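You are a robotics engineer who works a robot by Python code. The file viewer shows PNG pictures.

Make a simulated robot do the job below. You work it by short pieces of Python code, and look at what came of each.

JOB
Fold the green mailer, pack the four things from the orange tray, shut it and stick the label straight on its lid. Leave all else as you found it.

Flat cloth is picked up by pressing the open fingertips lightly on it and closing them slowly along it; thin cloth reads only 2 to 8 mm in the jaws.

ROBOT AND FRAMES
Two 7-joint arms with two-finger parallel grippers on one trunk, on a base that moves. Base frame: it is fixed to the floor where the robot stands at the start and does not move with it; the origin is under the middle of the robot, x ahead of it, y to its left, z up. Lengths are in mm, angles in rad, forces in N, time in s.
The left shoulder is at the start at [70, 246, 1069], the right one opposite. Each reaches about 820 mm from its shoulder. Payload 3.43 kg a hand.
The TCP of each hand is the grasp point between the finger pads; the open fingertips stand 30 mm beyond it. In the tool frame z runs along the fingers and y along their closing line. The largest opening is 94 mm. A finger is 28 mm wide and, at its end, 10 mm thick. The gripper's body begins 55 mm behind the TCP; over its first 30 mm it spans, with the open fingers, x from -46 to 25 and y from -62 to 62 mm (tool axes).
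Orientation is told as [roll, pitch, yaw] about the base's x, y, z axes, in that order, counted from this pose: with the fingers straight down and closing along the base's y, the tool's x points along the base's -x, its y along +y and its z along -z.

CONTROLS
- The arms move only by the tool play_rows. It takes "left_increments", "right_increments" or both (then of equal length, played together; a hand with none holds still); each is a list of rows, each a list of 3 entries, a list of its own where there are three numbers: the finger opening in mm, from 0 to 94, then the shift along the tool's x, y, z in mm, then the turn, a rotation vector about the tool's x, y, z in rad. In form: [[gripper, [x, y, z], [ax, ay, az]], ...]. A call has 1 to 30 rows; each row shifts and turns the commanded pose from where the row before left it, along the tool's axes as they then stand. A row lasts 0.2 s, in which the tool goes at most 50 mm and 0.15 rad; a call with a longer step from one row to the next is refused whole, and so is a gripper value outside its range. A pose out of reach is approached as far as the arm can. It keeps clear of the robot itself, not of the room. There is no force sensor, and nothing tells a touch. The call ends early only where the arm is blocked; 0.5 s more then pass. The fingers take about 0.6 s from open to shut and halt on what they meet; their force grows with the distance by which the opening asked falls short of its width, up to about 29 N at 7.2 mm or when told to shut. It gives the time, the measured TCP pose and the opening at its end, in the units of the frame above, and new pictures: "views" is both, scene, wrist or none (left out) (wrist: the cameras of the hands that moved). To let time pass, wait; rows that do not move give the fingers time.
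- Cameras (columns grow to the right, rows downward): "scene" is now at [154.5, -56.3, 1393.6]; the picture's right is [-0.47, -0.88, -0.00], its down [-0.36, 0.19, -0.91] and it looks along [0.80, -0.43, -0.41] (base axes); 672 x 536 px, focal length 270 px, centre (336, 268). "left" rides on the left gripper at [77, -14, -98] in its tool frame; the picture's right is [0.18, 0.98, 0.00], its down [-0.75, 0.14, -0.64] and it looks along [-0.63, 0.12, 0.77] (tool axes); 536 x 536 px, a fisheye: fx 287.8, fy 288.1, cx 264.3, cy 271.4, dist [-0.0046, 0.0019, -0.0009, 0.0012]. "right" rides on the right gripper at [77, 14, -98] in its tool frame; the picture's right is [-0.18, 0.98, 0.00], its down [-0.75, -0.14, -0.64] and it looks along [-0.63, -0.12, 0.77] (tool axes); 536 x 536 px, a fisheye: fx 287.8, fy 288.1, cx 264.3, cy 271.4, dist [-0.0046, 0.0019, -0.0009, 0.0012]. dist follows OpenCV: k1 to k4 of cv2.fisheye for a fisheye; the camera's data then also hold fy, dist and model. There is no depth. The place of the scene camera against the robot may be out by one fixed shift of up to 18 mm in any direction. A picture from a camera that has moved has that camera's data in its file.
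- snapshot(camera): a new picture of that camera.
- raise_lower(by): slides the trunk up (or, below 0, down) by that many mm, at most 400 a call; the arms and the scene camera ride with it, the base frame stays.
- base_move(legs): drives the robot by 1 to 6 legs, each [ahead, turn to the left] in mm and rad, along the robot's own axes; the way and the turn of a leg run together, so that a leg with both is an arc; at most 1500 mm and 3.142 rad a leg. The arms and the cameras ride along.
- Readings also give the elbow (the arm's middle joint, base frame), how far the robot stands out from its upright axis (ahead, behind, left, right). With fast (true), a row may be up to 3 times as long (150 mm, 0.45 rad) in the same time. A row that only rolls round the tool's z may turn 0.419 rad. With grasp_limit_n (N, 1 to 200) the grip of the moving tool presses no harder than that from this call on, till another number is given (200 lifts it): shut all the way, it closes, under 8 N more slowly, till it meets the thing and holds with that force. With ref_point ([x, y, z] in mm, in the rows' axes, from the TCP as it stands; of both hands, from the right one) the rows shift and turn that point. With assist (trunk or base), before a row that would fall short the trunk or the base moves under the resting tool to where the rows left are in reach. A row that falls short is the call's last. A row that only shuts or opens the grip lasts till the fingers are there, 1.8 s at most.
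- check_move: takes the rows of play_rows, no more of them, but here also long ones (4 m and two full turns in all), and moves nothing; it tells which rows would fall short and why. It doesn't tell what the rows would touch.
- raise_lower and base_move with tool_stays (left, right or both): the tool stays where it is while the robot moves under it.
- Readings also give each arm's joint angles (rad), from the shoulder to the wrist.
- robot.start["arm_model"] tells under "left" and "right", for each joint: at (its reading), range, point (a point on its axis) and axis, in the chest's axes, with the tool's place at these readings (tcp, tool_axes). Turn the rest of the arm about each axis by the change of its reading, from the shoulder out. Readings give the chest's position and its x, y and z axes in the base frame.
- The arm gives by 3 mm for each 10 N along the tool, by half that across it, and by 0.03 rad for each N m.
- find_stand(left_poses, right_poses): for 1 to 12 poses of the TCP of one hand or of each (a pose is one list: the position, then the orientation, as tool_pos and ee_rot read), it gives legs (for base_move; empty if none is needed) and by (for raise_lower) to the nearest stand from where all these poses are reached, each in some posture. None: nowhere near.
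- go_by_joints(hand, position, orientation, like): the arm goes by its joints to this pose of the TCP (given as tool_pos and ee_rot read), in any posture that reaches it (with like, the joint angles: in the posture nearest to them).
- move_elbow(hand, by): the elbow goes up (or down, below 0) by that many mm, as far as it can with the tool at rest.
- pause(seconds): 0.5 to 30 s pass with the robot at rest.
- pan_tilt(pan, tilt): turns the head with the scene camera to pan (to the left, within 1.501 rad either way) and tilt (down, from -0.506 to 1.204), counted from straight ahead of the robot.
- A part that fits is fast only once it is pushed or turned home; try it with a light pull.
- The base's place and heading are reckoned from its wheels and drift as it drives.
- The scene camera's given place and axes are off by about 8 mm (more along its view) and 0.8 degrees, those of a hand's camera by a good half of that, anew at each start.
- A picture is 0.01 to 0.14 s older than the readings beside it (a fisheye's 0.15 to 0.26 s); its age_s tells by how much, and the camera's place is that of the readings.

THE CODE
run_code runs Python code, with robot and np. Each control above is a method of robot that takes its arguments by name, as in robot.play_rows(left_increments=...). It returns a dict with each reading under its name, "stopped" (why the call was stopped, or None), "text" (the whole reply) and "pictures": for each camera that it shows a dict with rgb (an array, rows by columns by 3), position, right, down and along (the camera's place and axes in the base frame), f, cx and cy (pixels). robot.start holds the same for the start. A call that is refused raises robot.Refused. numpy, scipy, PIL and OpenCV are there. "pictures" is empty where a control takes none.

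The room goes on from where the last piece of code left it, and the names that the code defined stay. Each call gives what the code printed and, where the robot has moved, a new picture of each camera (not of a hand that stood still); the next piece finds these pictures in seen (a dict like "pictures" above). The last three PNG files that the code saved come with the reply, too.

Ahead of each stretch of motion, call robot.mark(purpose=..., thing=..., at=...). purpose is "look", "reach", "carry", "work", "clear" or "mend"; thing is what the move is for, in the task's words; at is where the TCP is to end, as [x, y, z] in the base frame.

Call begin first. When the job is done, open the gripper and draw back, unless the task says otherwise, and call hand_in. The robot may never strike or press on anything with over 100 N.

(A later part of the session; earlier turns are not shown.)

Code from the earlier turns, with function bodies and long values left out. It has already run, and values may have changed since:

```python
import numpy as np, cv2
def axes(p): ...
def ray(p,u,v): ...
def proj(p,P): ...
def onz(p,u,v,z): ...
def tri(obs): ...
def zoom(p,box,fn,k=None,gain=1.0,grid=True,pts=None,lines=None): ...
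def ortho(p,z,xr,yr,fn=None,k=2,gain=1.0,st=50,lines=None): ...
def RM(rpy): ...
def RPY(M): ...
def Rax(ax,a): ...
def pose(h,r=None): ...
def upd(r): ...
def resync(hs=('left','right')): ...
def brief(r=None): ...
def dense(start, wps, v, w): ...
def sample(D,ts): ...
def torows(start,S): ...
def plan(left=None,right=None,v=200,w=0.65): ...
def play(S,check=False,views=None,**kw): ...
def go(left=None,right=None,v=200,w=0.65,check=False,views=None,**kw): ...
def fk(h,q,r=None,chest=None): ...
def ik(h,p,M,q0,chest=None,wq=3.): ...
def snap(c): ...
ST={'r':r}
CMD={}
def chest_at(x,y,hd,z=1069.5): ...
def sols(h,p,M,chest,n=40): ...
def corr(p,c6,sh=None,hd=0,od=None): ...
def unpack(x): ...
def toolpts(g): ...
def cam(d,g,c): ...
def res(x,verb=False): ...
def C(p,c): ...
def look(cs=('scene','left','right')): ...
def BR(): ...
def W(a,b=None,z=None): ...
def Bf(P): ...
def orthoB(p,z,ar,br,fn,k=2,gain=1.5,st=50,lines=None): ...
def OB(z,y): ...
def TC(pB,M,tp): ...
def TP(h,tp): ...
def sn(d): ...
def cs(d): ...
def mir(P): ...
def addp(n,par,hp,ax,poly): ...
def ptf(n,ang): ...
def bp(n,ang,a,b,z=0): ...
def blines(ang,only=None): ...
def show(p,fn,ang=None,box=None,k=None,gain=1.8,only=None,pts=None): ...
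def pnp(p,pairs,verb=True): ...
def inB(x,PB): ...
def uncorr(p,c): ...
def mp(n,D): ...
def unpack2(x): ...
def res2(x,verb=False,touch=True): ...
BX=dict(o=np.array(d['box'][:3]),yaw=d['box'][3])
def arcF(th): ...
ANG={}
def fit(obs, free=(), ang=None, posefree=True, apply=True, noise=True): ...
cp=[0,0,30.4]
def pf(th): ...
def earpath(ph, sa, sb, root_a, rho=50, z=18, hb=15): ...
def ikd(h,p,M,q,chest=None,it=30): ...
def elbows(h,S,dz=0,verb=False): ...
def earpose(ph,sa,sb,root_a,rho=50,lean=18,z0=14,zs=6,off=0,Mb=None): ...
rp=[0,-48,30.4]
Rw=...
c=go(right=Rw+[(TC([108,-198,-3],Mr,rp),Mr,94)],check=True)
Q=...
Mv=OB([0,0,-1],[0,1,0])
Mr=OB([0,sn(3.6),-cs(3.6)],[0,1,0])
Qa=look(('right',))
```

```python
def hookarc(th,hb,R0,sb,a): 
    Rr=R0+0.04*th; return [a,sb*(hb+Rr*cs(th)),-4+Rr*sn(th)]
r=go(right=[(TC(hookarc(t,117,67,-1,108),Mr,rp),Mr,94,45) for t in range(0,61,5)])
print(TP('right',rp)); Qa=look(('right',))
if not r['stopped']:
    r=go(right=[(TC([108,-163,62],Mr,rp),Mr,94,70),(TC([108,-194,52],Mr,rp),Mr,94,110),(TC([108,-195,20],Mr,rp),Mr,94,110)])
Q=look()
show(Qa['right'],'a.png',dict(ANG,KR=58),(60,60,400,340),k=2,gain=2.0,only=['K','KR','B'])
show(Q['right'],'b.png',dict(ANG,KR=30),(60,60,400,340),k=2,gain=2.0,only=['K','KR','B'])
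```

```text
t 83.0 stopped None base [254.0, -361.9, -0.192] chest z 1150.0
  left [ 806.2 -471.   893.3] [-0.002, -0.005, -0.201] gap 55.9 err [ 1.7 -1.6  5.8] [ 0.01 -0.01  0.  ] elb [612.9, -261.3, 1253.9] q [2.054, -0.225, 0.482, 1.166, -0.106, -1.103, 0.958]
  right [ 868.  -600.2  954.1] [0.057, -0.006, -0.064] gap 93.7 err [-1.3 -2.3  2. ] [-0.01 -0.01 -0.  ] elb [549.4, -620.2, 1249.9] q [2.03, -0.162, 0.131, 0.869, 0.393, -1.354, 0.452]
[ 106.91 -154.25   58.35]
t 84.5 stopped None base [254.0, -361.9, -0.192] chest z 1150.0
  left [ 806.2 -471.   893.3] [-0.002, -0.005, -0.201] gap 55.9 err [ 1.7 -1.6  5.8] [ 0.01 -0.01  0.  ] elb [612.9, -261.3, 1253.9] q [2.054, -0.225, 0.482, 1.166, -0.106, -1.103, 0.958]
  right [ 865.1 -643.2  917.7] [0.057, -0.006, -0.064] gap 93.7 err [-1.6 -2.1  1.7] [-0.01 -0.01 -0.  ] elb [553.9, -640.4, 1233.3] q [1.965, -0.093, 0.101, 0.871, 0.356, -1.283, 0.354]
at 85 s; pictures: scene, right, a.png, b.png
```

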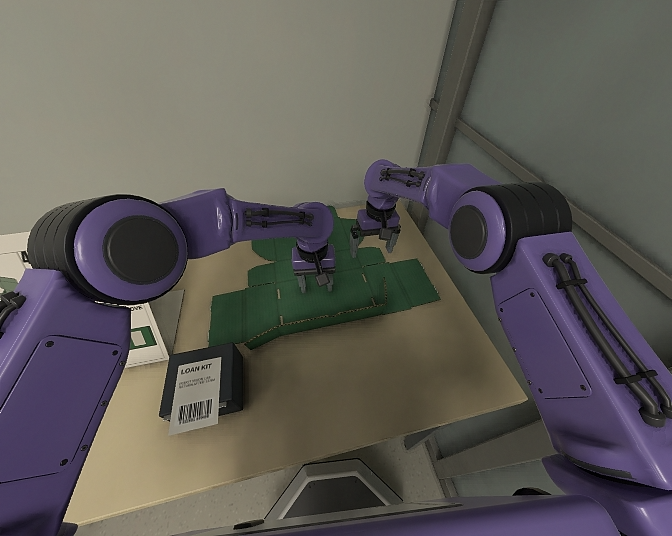

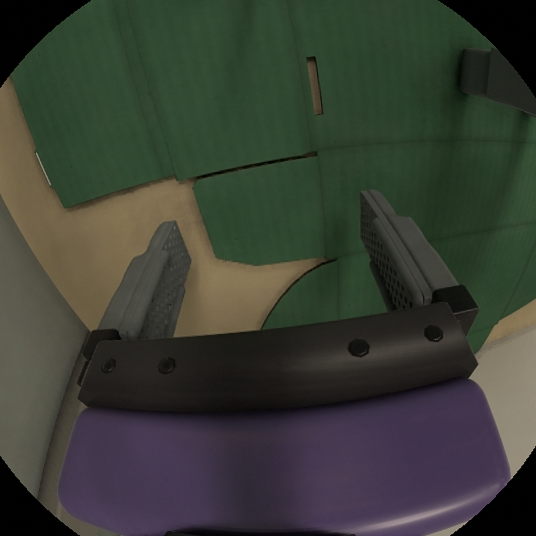

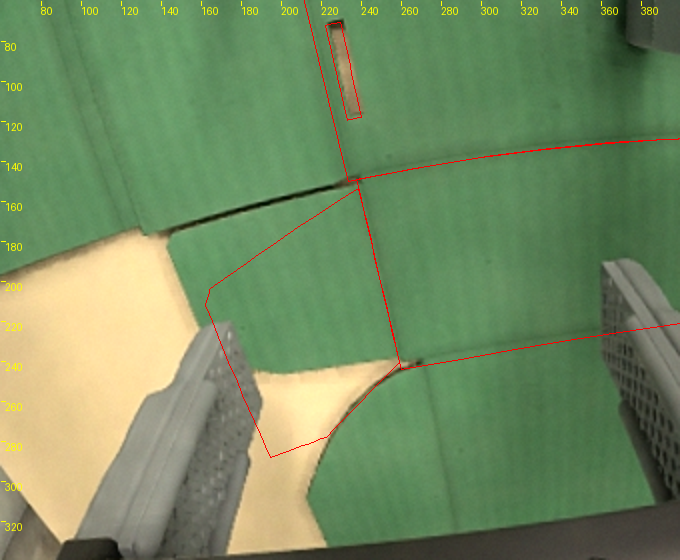

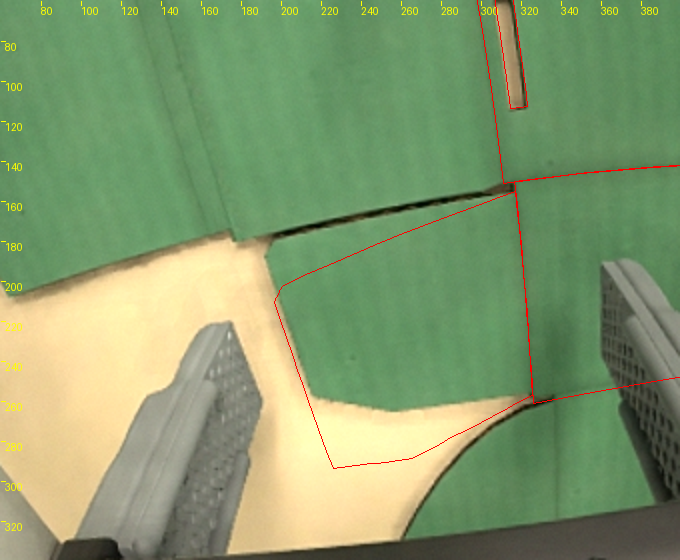

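```python
Mr=OB([0,sn(2.9),-cs(2.9)],[0,1,0])
robot.mark(purpose='mend',thing='green mailer, right back ear',at=[float(v) for v in TC([108,-182,3],Mr,rp)])
r=go(right=[(TC([108,-193,-6.5],Mr,rp),Mr,94,45),(TC([108,-182,-6.5],Mr,rp),Mr,94,18)])
print(TP('right',rp),TP('right',[0,48,30.4])); Qa=look(('right',))
r=go(right=[(TC([108,-181,-3],Mr,rp),Mr,94,20),(TC([108,-180.5,5],Mr,rp),Mr,94,25)])
print(TP('right',rp)); Qb=look(('right',))
show(Qa['right'],'a.png',None,(130,150,260,300),k=4,gain=2.3)
show(Qb['right'],'b.png',None,(130,150,260,300),k=4,gain=2.3)
```

```text
t 86.4 stopped None base [254.0, -361.9, -0.192] chest z 1149.7
  left [ 806.2 -471.   893.3] [-0.001, -0.005, -0.201] gap 55.9 err [ 1.7 -1.6  5.8] [ 0.01 -0.01  0.  ] elb [610.5, -261.0, 1257.0] q [2.053, -0.223, 0.482, 1.166, -0.106, -1.101, 0.956]
  right [ 866.3 -635.   892. ] [0.032, -0.005, -0.062] gap 94.0 err [-1.2 -7.2  3. ] [-0.02 -0.   -0.  ] elb [561.1, -632.3, 1214.6] q [1.906, -0.127, 0.086, 0.836, 0.337, -1.25, 0.37]
[ 107.37 -189.9    -2.59] [107.49 -93.95   0.49]
t 87.5 stopped None base [254.0, -361.9, -0.192] chest z 1149.6
  left [ 806.  -470.9  893.3] [-0.001, -0.003, -0.201] gap 56.0 err [ 1.5 -1.5  5.8] [ 0.01 -0.    0.  ] elb [609.8, -258.9, 1256.5] q [2.054, -0.223, 0.482, 1.166, -0.106, -1.103, 0.956]
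  right [ 866.2 -631.9  902. ] [0.034, -0.002, -0.062] gap 94.0 err [-1.4 -5.6  1.5] [-0.02 -0.   -0.  ] elb [557.3, -630.3, 1221.8] q [1.925, -0.129, 0.093, 0.843, 0.342, -1.271, 0.38]
[ 106.99 -186.75    7.32]
at 87 s; pictures: scene, right, a.png, b.png
```

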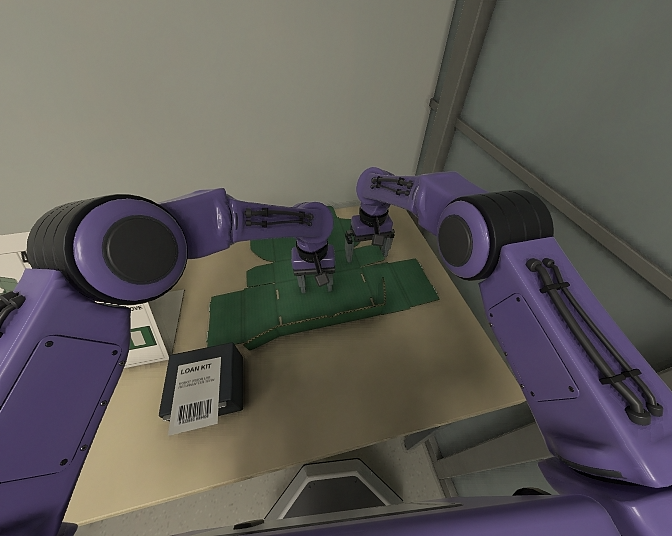

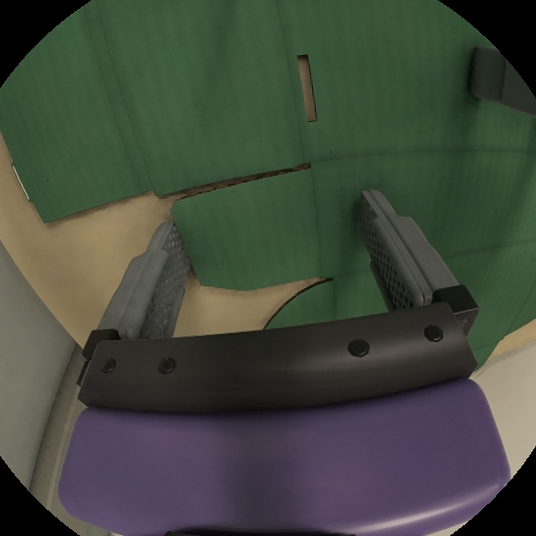

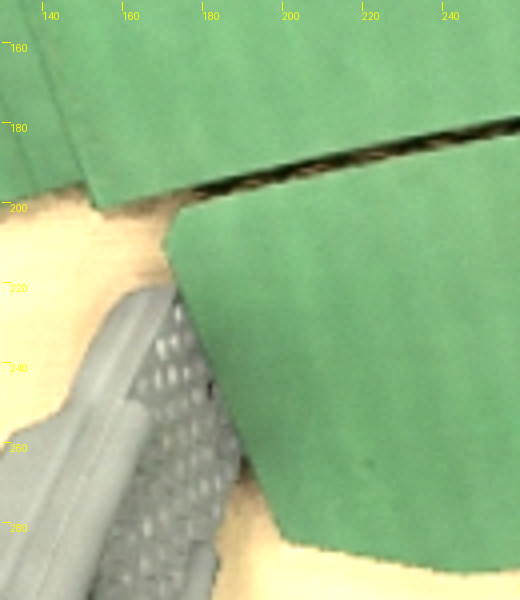

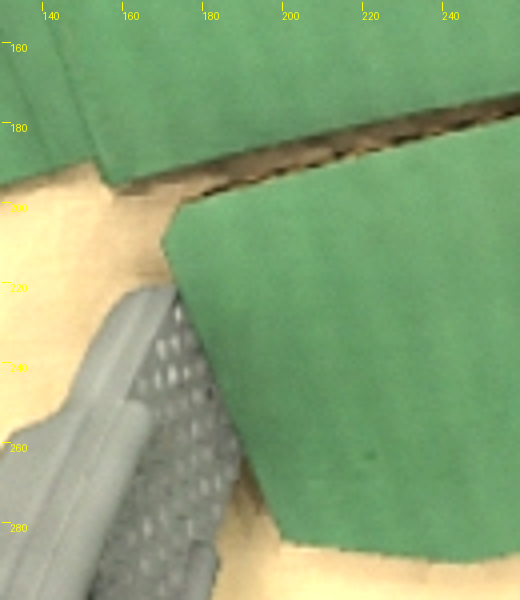

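```python
def hookarc(th,hb,R0,sb,a,k=0.02,z0=-4.5): 
    Rr=R0+k*th; return [a,sb*(hb+Rr*cs(th)),z0+Rr*sn(th)]
r=go(right=[(TC(hookarc(t,115,66,-1,108),Mr,rp),Mr,94,45) for t in range(15,61,5)])
print(TP('right',rp)); Qa=look(('right',))
if not r['stopped']:
    r=go(right=[(TC([108,-160,60],Mr,rp),Mr,94,70),(TC([108,-191,52],Mr,rp),Mr,94,110),(TC([108,-192,18],Mr,rp),Mr,94,110)])
Q=look()
show(Qa['right'],'a.png',dict(ANG,KR=58),(60,60,400,340),k=2,gain=2.0,only=['K','KR','B'])
show(Q['right'],'b.png',dict(ANG,KR=30),(60,30,400,340),k=3,gain=2.0,only=['K','KR','B'])
```

```text
t 89.4 stopped None base [254.0, -361.9, -0.192] chest z 1150.9
  left [ 806.  -470.8  893.3] [-0.002, -0.005, -0.201] gap 56.0 err [ 1.5 -1.4  5.8] [ 0.01 -0.01  0.  ] elb [609.8, -258.9, 1256.5] q [2.054, -0.225, 0.482, 1.166, -0.106, -1.103, 0.958]
  right [ 868.9 -596.4  951.2] [0.043, 0.0, -0.063] gap 93.9 err [-0.6 -2.   2. ] [-0.01  0.   -0.  ] elb [553.6, -615.9, 1247.6] q [2.018, -0.173, 0.131, 0.853, 0.384, -1.363, 0.469]
[ 107.42 -150.86   56.1 ]
t 91.0 stopped None base [254.0, -361.9, -0.192] chest z 1151.0
  left [ 806.  -470.8  893.3] [-0.002, -0.003, -0.201] gap 56.0 err [ 1.5 -1.4  5.8] [ 0.01 -0.    0.  ] elb [609.8, -258.9, 1256.5] q [2.054, -0.225, 0.482, 1.166, -0.106, -1.103, 0.958]
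  right [ 866.1 -641.1  913.3] [0.045, 0.0, -0.062] gap 93.9 err [-0.8 -3.4 -0.2] [-0.01  0.   -0.  ] elb [557.4, -638.7, 1227.1] q [1.948, -0.103, 0.101, 0.85, 0.347, -1.293, 0.372]
at 91 s; pictures: scene, right, a.png, b.png
```

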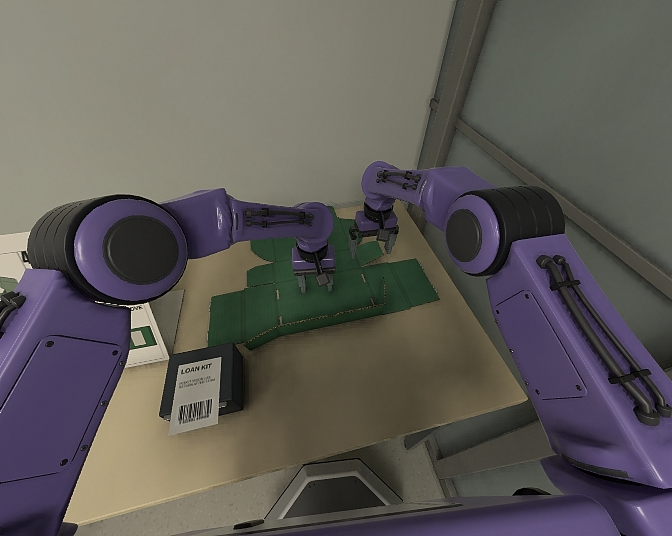

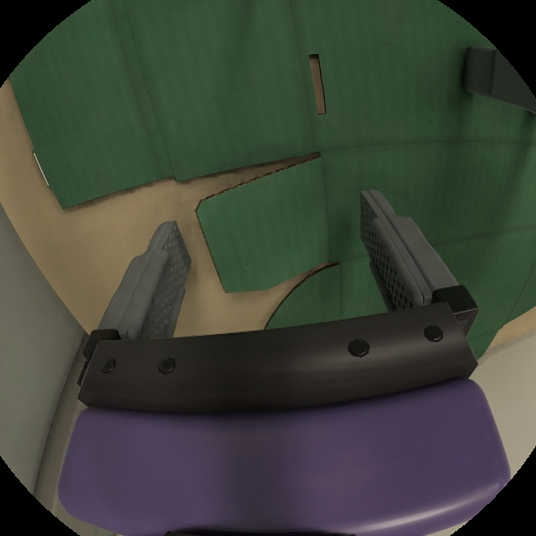

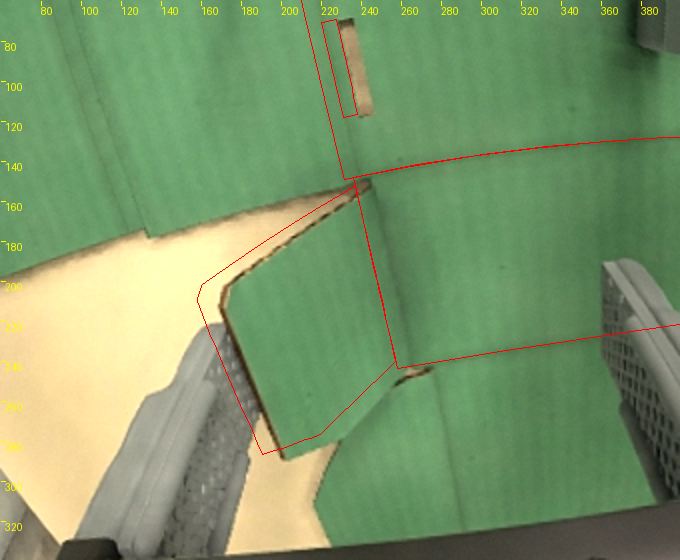

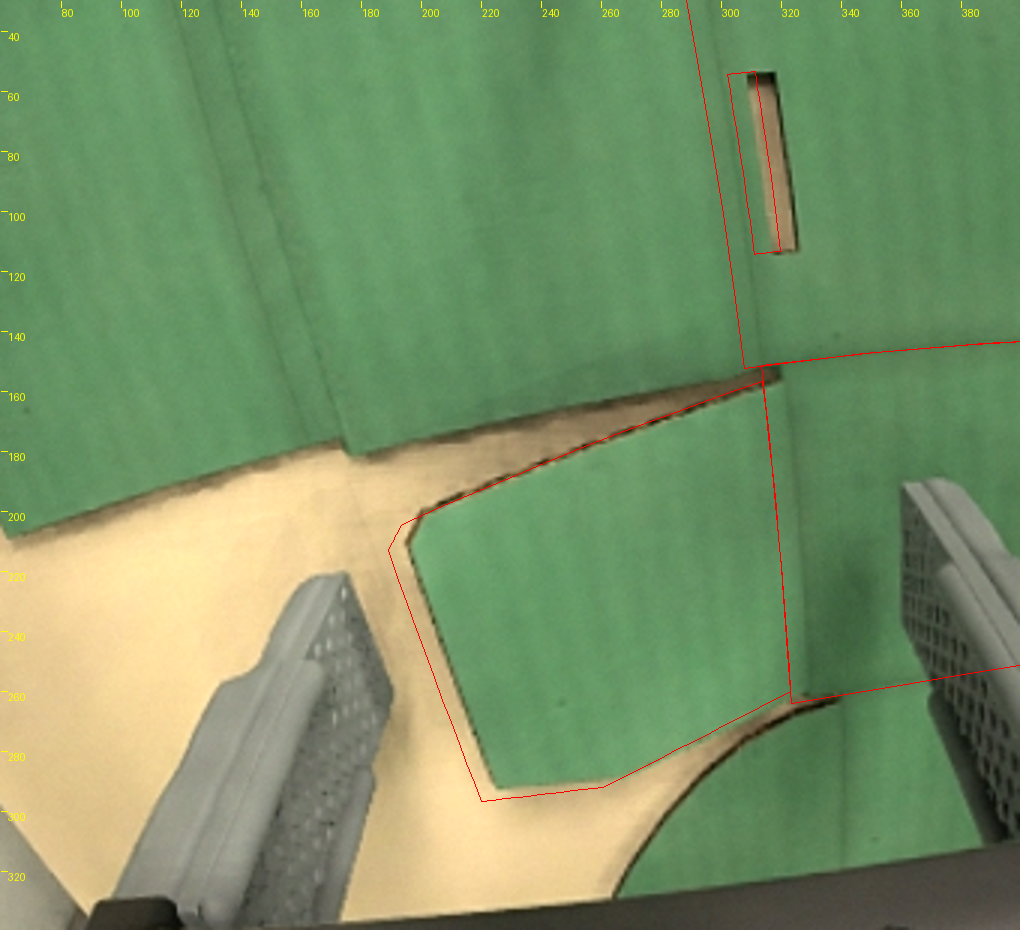

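```python
BX['o']=W(0,3,0)
def padpose(th,sb,a,hu,hz,L,d,lean,gap,off=0):
    # flap hinged along a at |b|=hu; th=0 points outward; the outer finger's pad pushes it
    rr=np.array([cs(th),sn(th)]); n=np.array([sn(th),-cs(th)]); zt=np.array([-sn(lean),-cs(lean)])
    t=np.array([hu,hz])+(1.3+1+off)*n+((L*rr+d*zt) if th<90-lean else (L-d)*rr)
    M=OB([0,sb*zt[0],zt[1]],[0,1,0])
    return (TC([a,sb*t[0],t[1]],M,[0,sb*(gap/2+1),30.4]),M,gap)
def gp(t): return float(np.interp(t,[55,110],[94,32]))
def ln(t): return float(np.interp(t,[28,70],[3,15]))
A=[padpose(t,-1,108,118.3,-1.3,73,18,ln(t),gp(t)) for t in (28,35,45,55,65,75,85,95,105,115,125,135,145)]
B=[padpose(t,-1,108,118.3,-1.3,73,18,15,32) for t in (155,164)]
elbows('right',plan(right=A+B,v=70)['right']); c=go(right=A+B,check=True)
if 'every' in c['text']:
    robot.mark(purpose='work',thing='green mailer, right back ear',at=[float(v) for v in B[-1][0]])
    r=go(right=A,v=70)
    if not r['stopped'] and np.linalg.norm(pose('right')[0]-CMD['right'][0])<6.5: r=go(right=B,v=50)
    Q=look()
    show(Q['right'],'b.png',dict(ANG,KR=160),(100,30,440,340),k=3,gain=2.0,only=['K','KR','B'])
```

```text
right dz 0 elbow min y [ 549.03 -648.67 1243.41] max j1 2.0 end [ 557.89 -623.55 1218.38    1.91   -0.14    0.23    0.81    0.45   -1.28    0.39] emax 0.2
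check 6 rows: every row is in reach
t 93.7 stopped None base [254.0, -361.9, -0.192] chest z 1151.0
  left [ 806.  -470.8  893.3] [-0.002, -0.005, -0.201] gap 55.7 err [ 1.5 -1.4  5.8] [ 0.01 -0.01  0.  ] elb [609.8, -258.9, 1256.5] q [2.054, -0.225, 0.482, 1.166, -0.106, -1.103, 0.958]
  right [ 871.4 -557.4  929. ] [0.251, -0.007, -0.064] gap 31.4 err [-0.5 -2.1  0.4] [-0.01 -0.01 -0.  ] elb [554.3, -626.8, 1233.3] q [1.96, -0.122, 0.236, 0.852, 0.447, -1.283, 0.389]
t 94.6 stopped None base [254.0, -361.9, -0.192] chest z 1151.0
  left [ 806.  -470.8  893.3] [-0.002, -0.005, -0.201] gap 55.7 err [ 1.5 -1.4  5.8] [ 0.01 -0.01  0.  ] elb [609.8, -258.9, 1256.5] q [2.054, -0.225, 0.482, 1.166, -0.106, -1.103, 0.958]
  right [ 872.6 -550.1  912.7] [0.252, -0.008, -0.064] gap 31.4 err [ 0.2 -3.3  0.2] [-0.01 -0.01 -0.  ] elb [559.2, -625.3, 1223.1] q [1.925, -0.14, 0.232, 0.834, 0.44, -1.258, 0.386]
at 95 s; pictures: scene, right, b.png
```

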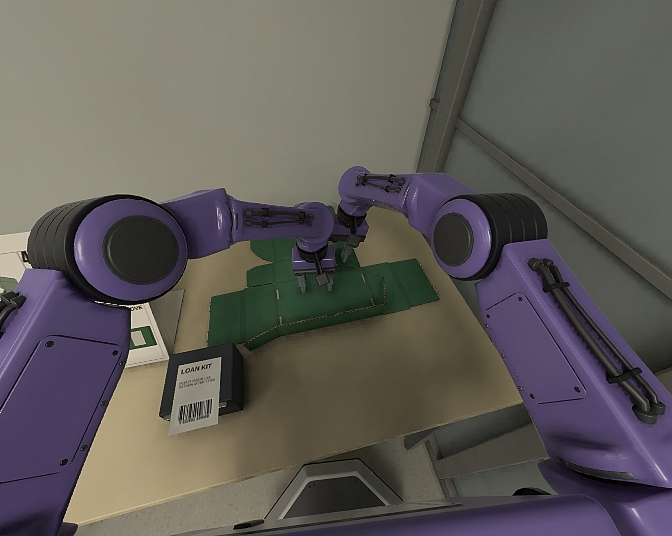

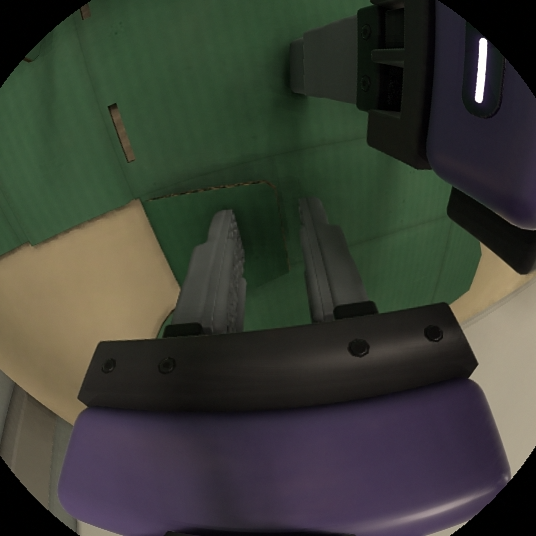

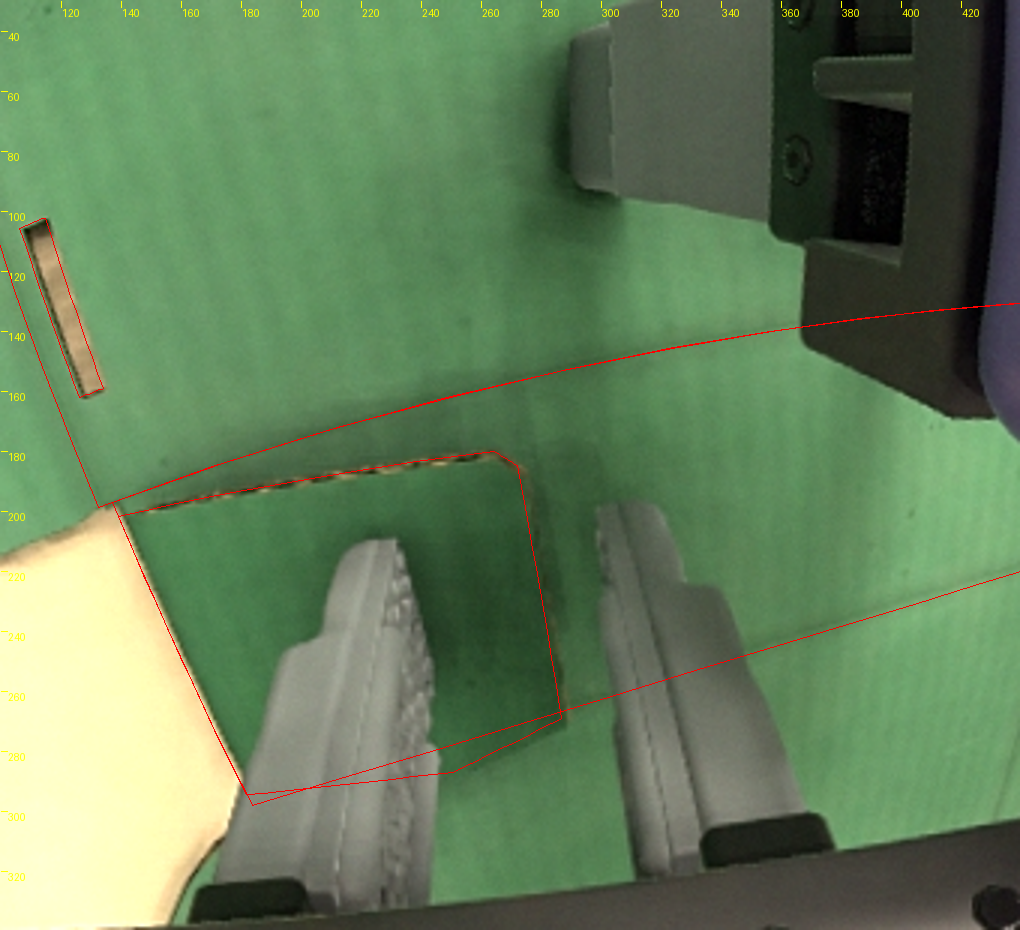

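```python
robot.mark(purpose='clear',thing='green mailer, right back ear',at=[float(v) for v in padpose(65,-1,108,118.3,-1.3,73,18,10,70)[0]])
r=go(right=[padpose(t,-1,108,118.3,-1.3,73,14,l,g) for t,l,g in((140,15,32),(115,15,40),(90,12,60),(66,8,80))],v=120)
Q=look(('right','scene'))
show(Q['right'],'b.png',dict(ANG,KR=85),(100,100,440,340),k=3,gain=2.0,only=['K','KR','B'])
Mk=OB([0,0,-1],[-1,0,0]); Mv=OB([0,0,-1],[0,1,0])
e0=earpose(-14,-1,1,-80.5,rho=46,off=9)
Lw=[(TC([36,18,60],Mv,cp),Mv,50),(TC([10,70,100],Mv,cp),Mv,20),(e0[0]-e0[1][:,2]*90+W(0,0,0)*0,e0[1],0),e0]
Rw=[(TC([105,-125,95],Mv,cp),Mv,70),(TC([50,-90,100],OB([0,0,-1],[-1,1,0]),cp),OB([0,0,-1],[-1,1,0]),70),(TC([15,-45,60],Mk,cp),Mk,70),(TC([15,-45,10],Mk,cp),Mk,70)]
Sx=plan(left=Lw,right=Rw); play(Sx,check=True); elbows('right',Sx['right']); elbows('left',Sx['left'])
```

```text
t 96.1 stopped None base [254.0, -361.9, -0.192] chest z 1151.0
  left [ 806.  -470.8  893.3] [-0.002, -0.005, -0.201] gap 55.7 err [ 1.5 -1.4  5.8] [ 0.01 -0.01  0.  ] elb [609.8, -258.9, 1256.5] q [2.054, -0.225, 0.482, 1.166, -0.106, -1.103, 0.958]
  right [ 867.3 -603.3  950.5] [0.136, -0.002, -0.065] gap 79.7 err [-1.8 -2.3  1.4] [-0. -0. -0.] elb [549.2, -633.7, 1248.0] q [2.018, -0.103, 0.176, 0.874, 0.401, -1.342, 0.41]
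check 16 rows: every row is in reach
right dz 0 elbow min y [ 549.62 -633.94 1245.45] max j1 2.3 end [ 529.05 -628.16 1292.37    2.17   -0.09    0.44    1.4    -0.15   -1.     -0.82] emax 0.1
left dz 0 elbow min y [ 470.   -264.16 1390.86] max j1 2.97 end [ 470.   -264.16 1390.86    2.76   -0.34    0.46    2.32   -0.72   -0.23    1.5 ] emax 0.0
at 96 s; pictures: scene, right, b.png
```

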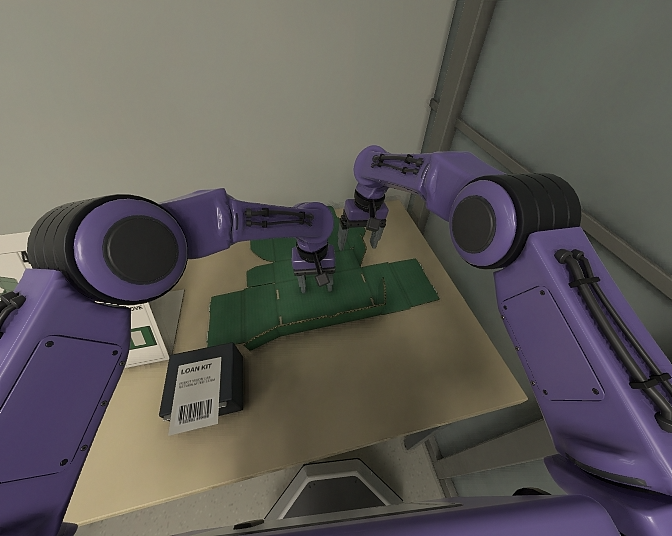

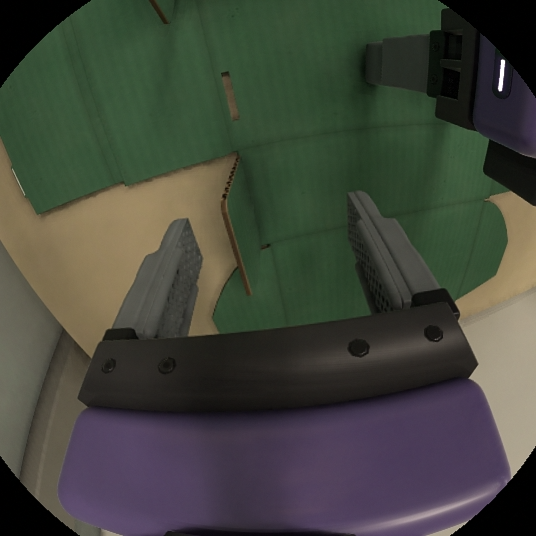

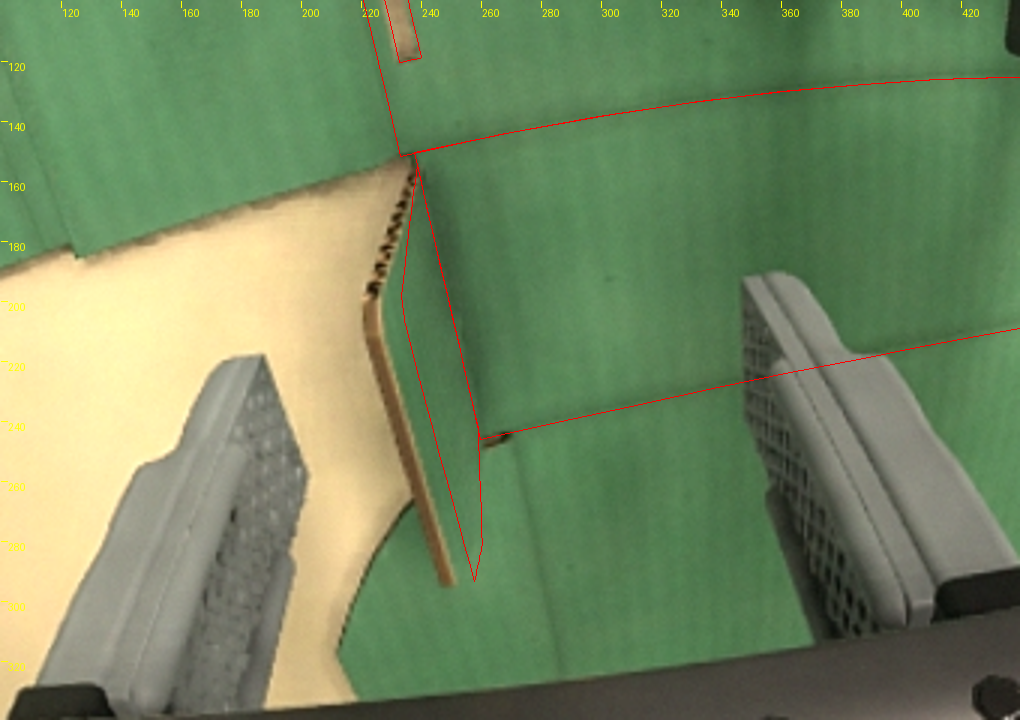

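```python
ANG['KR']=82
robot.mark(purpose='reach',thing='green mailer, left front ear',at=[float(v) for v in e0[0]])
r=play(Sx); print(TP('left',cp),TP('right',cp))
Q=look()
show(Q['right'],'a.png',ANG,(0,0,536,340),k=2,gain=2.0,only=['K','KR','B','F','FL','FR'])
show(Q['left'],'b.png',ANG,(0,100,536,340),k=3,gain=2.0,only=['B','F','FL','IL','OL'])
```

```text
t 100.5 stopped None base [254.0, -361.9, -0.192] chest z 1149.0
  left [ 650.2 -322.7  903.9] [0.079, -0.303, -0.064] gap 0.0 err [-1.5 -1.6 -1.7] [0.   0.   0.01] elb [497.2, -235.8, 1390.3] q [2.7, -0.215, 0.494, 2.32, -1.03, -0.361, 1.836]
  right [ 780.5 -531.1  902.3] [-0.002, 0.005, 1.509] gap 69.5 err [ 0.2 -2.4 -0.8] [-0.01 -0.   -0.  ] elb [525.5, -628.6, 1293.4] q [2.187, -0.08, 0.447, 1.415, -0.168, -0.997, -0.808]
[-118.28  155.12   12.31] [ 15.4  -47.53   9.23]
at 101 s; pictures: scene, right, left, a.png, b.png
```

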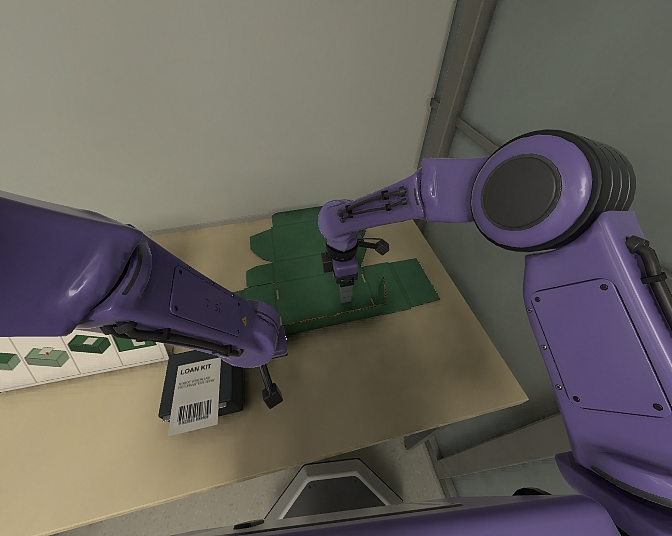

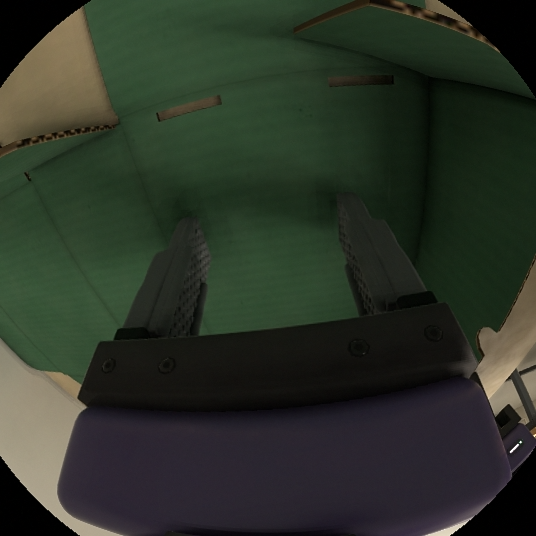

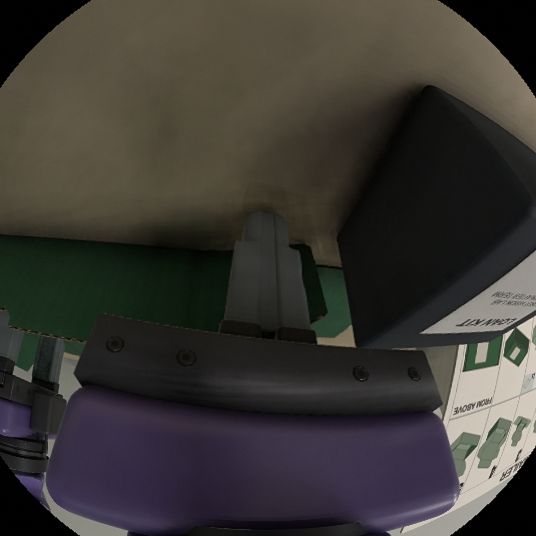

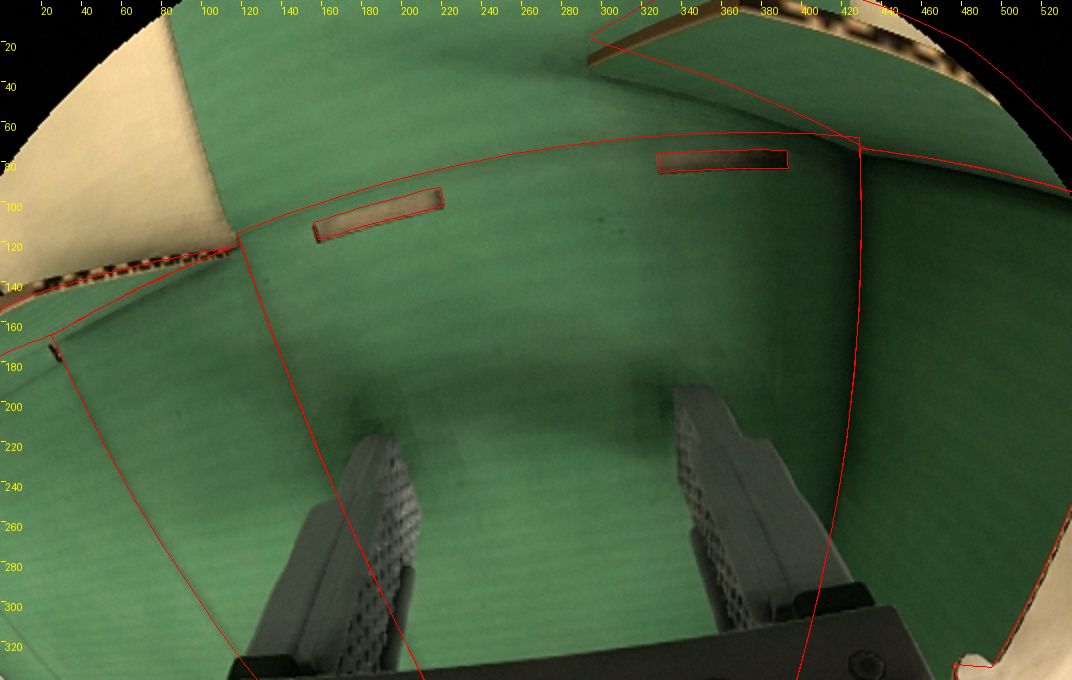

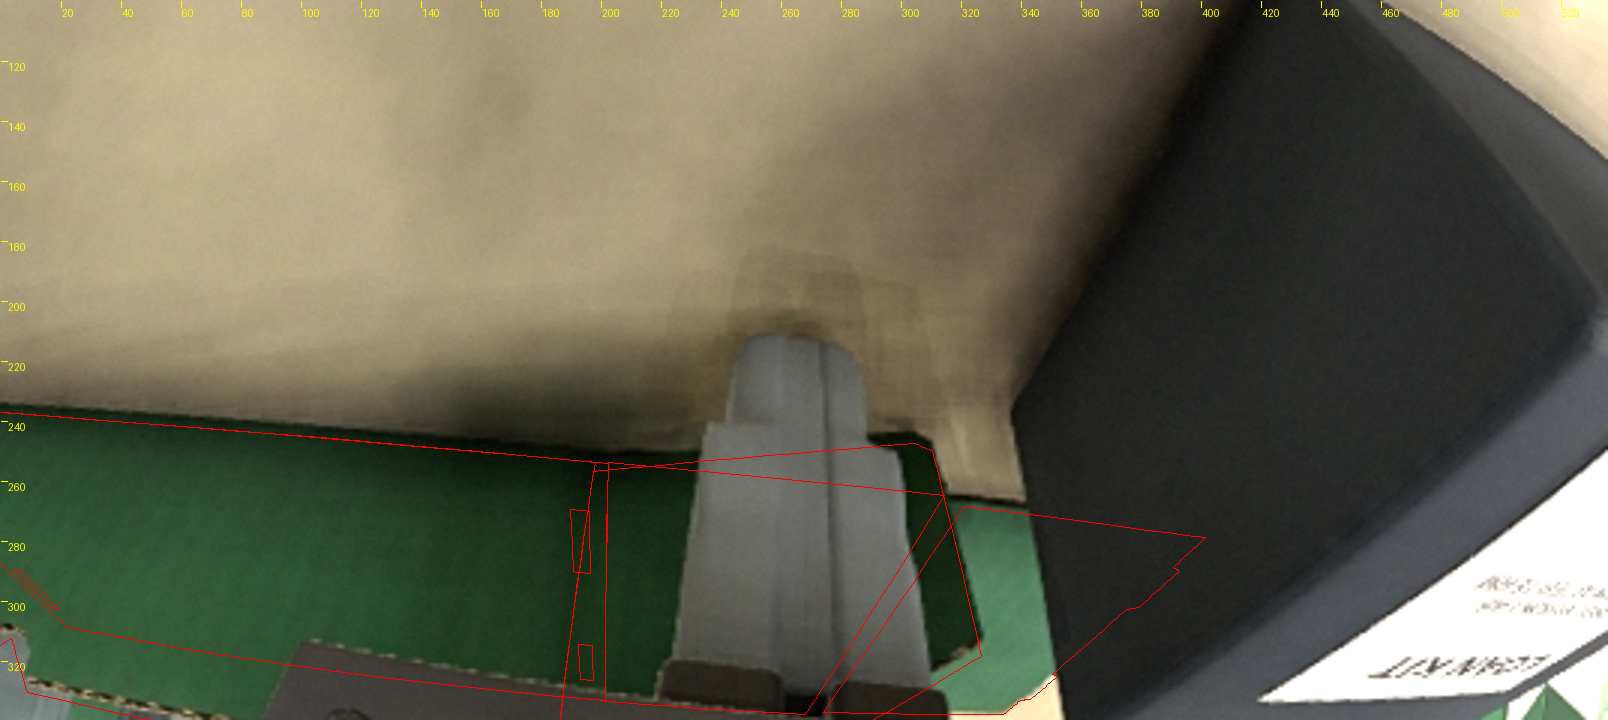

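```python
ANG.update(FR=75)
def ok(h,tol=6.5): return (not ST['r']['stopped']) and np.linalg.norm(pose(h)[0]-CMD[h][0])<tol
E=lambda p,l: earpose(p,-1,1,-81,rho=47,lean=l,z0=15,zs=7)
A=[E(p,18) for p in(-10,0,10,20,30,40,50)]; B=[E(p,l) for p,l in((60,17),(70,16),(80,15),(90,13),(100,12),(110,10),(120,8),(130,6),(140,4),(150,3),(160,3),(168,3))]
c=go(left=A+B,check=True)
if 'every' in c['text']:
    robot.mark(purpose='work',thing='green mailer, left front ear',at=[float(v) for v in B[-1][0]])
    r=go(right=[(TC([15,-45,-5.5],Mk,cp),Mk,70)],left=[earpose(-14,-1,1,-81,rho=47,off=3,z0=15)],v=40)
    r=go(left=A,v=55)
    if ok('left'): r=go(left=B,v=65)
Q=look()
show(Q['left'],'b.png',dict(ANG,FL=165),(0,60,536,340),k=2,gain=2.0,only=['B','F','FL'])
```

```text
check 8 rows: every row is in reach
t 101.4 stopped None base [254.0, -361.9, -0.192] chest z 1149.6
  left [ 655.7 -321.7  906.2] [0.079, -0.303, -0.064] gap 0.0 err [-1.3 -2.7 -0.4] [0.   0.   0.01] elb [510.7, -221.9, 1389.9] q [2.663, -0.157, 0.487, 2.307, -1.098, -0.414, 1.883]
  right [ 780.  -530.7  892.9] [-0.001, 0.004, 1.509] gap 69.4 err [-0.3 -2.   5.3] [-0. -0. -0.] elb [532.3, -630.7, 1286.3] q [2.159, -0.086, 0.44, 1.403, -0.178, -0.977, -0.815]
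t 103.4 stopped None base [254.0, -361.9, -0.192] chest z 1149.4
  left [ 715.9 -313.3  911. ] [-0.241, -0.201, -0.031] gap 0.0 err [-0.1 -3.2 -0.9] [ 0.   -0.    0.01] elb [574.3, -75.4, 1350.3] q [2.478, 0.372, 0.391, 2.185, -1.101, -0.407, 1.419]
  right [ 780.  -530.6  892.9] [-0.001, 0.004, 1.507] gap 69.5 err [-0.3 -1.9  5.3] [-0. -0. -0.] elb [532.3, -630.7, 1286.3] q [2.159, -0.086, 0.44, 1.403, -0.176, -0.977, -0.815]
t 106.4 stopped None base [254.0, -361.9, -0.192] chest z 1148.2
  left [ 719.4 -404.4  909.1] [-0.009, 0.051, -0.053] gap 0.0 err [-0.  -0.7 -0.4] [ 0.   -0.    0.01] elb [616.1, -163.3, 1302.5] q [2.211, 0.124, 0.688, 1.726, -0.513, -1.014, 1.384]
  right [ 780.  -530.6  892.9] [-0.001, 0.004, 1.507] gap 69.5 err [-0.3 -1.9  5.3] [-0. -0. -0.] elb [532.3, -630.7, 1286.3] q [2.161, -0.084, 0.44, 1.405, -0.176, -0.979, -0.815]
at 106 s; pictures: scene, right, left, b.png
```

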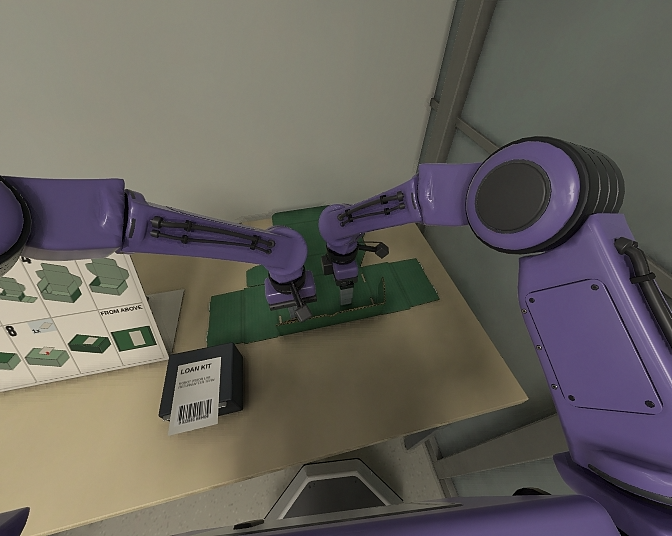

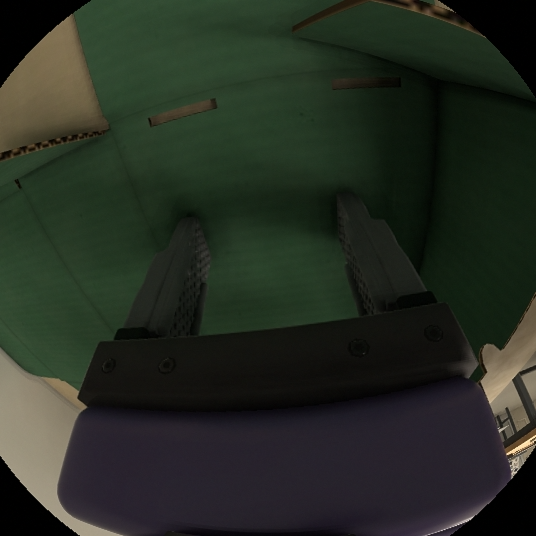

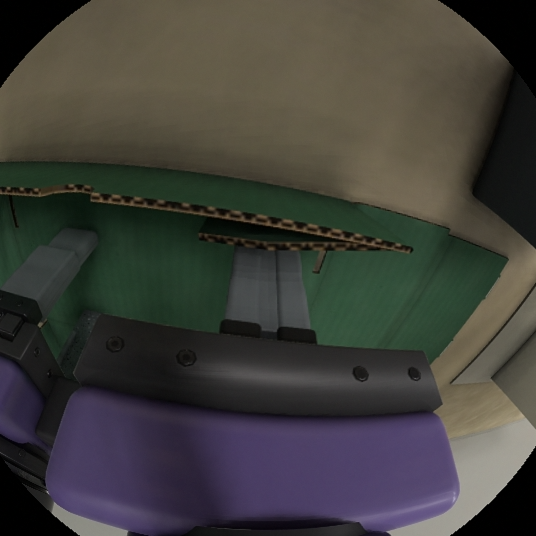

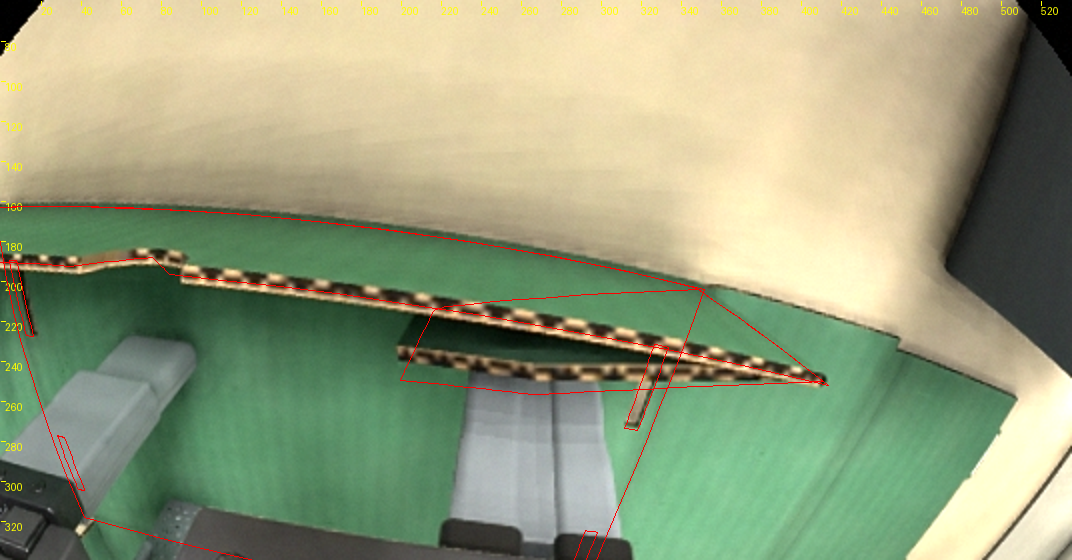

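```python
Ml=OB([0,-sn(3.0),-cs(3.0)],[0,1,0]); lp=[0,48,30.4]
Lw=[E(140,3),E(115,3),earpose(95,-1,1,-81,rho=47,lean=3,z0=17,zs=7,off=3),(TC([-25,160,26],Mv,cp),Mv,0),(TC([-10,190,26],Mv,cp),Mv,10),(TC([0,287,14],Ml,lp),Ml,94)]
elbows('left',plan(left=Lw,v=120)['left']); c=go(left=Lw,check=True)
if 'every' in c['text']:
    robot.mark(purpose='reach',thing='green mailer, left side wall',at=[float(v) for v in Lw[-1][0]])
    r=go(left=Lw,v=120); ANG['FL']=80
    Q=look(); print(TP('left',lp))
    show(Q['left'],'b.png',ANG,(0,0,536,340),k=3,gain=2.0,only=['B','F','FL','OL','IL','KL'])
```

```text
left dz 0 elbow min y [ 613.94 -161.85 1303.33] max j1 2.3 end [ 598.32  -35.07 1297.91    2.3     0.55    0.47    1.83   -0.69   -0.99    1.08] emax 0.0
check 7 rows: every row is in reach
t 108.8 stopped None base [254.0, -361.9, -0.192] chest z 1149.6
  left [ 781.1 -243.9  907.6] [-0.05, 0.002, -0.055] gap 94.3 err [-1.5 -1.2 -1.9] [0.   0.   0.01] elb [598.4, -34.3, 1298.8] q [2.295, 0.553, 0.478, 1.834, -0.7, -0.988, 1.098]
  right [ 780.  -530.6  892.9] [-0.001, 0.004, 1.507] gap 69.5 err [-0.3 -1.9  5.3] [-0. -0. -0.] elb [532.3, -630.7, 1286.3] q [2.159, -0.086, 0.44, 1.405, -0.176, -0.976, -0.815]
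[ -1.77 285.75  12.17]
at 109 s; pictures: scene, left, b.png
```

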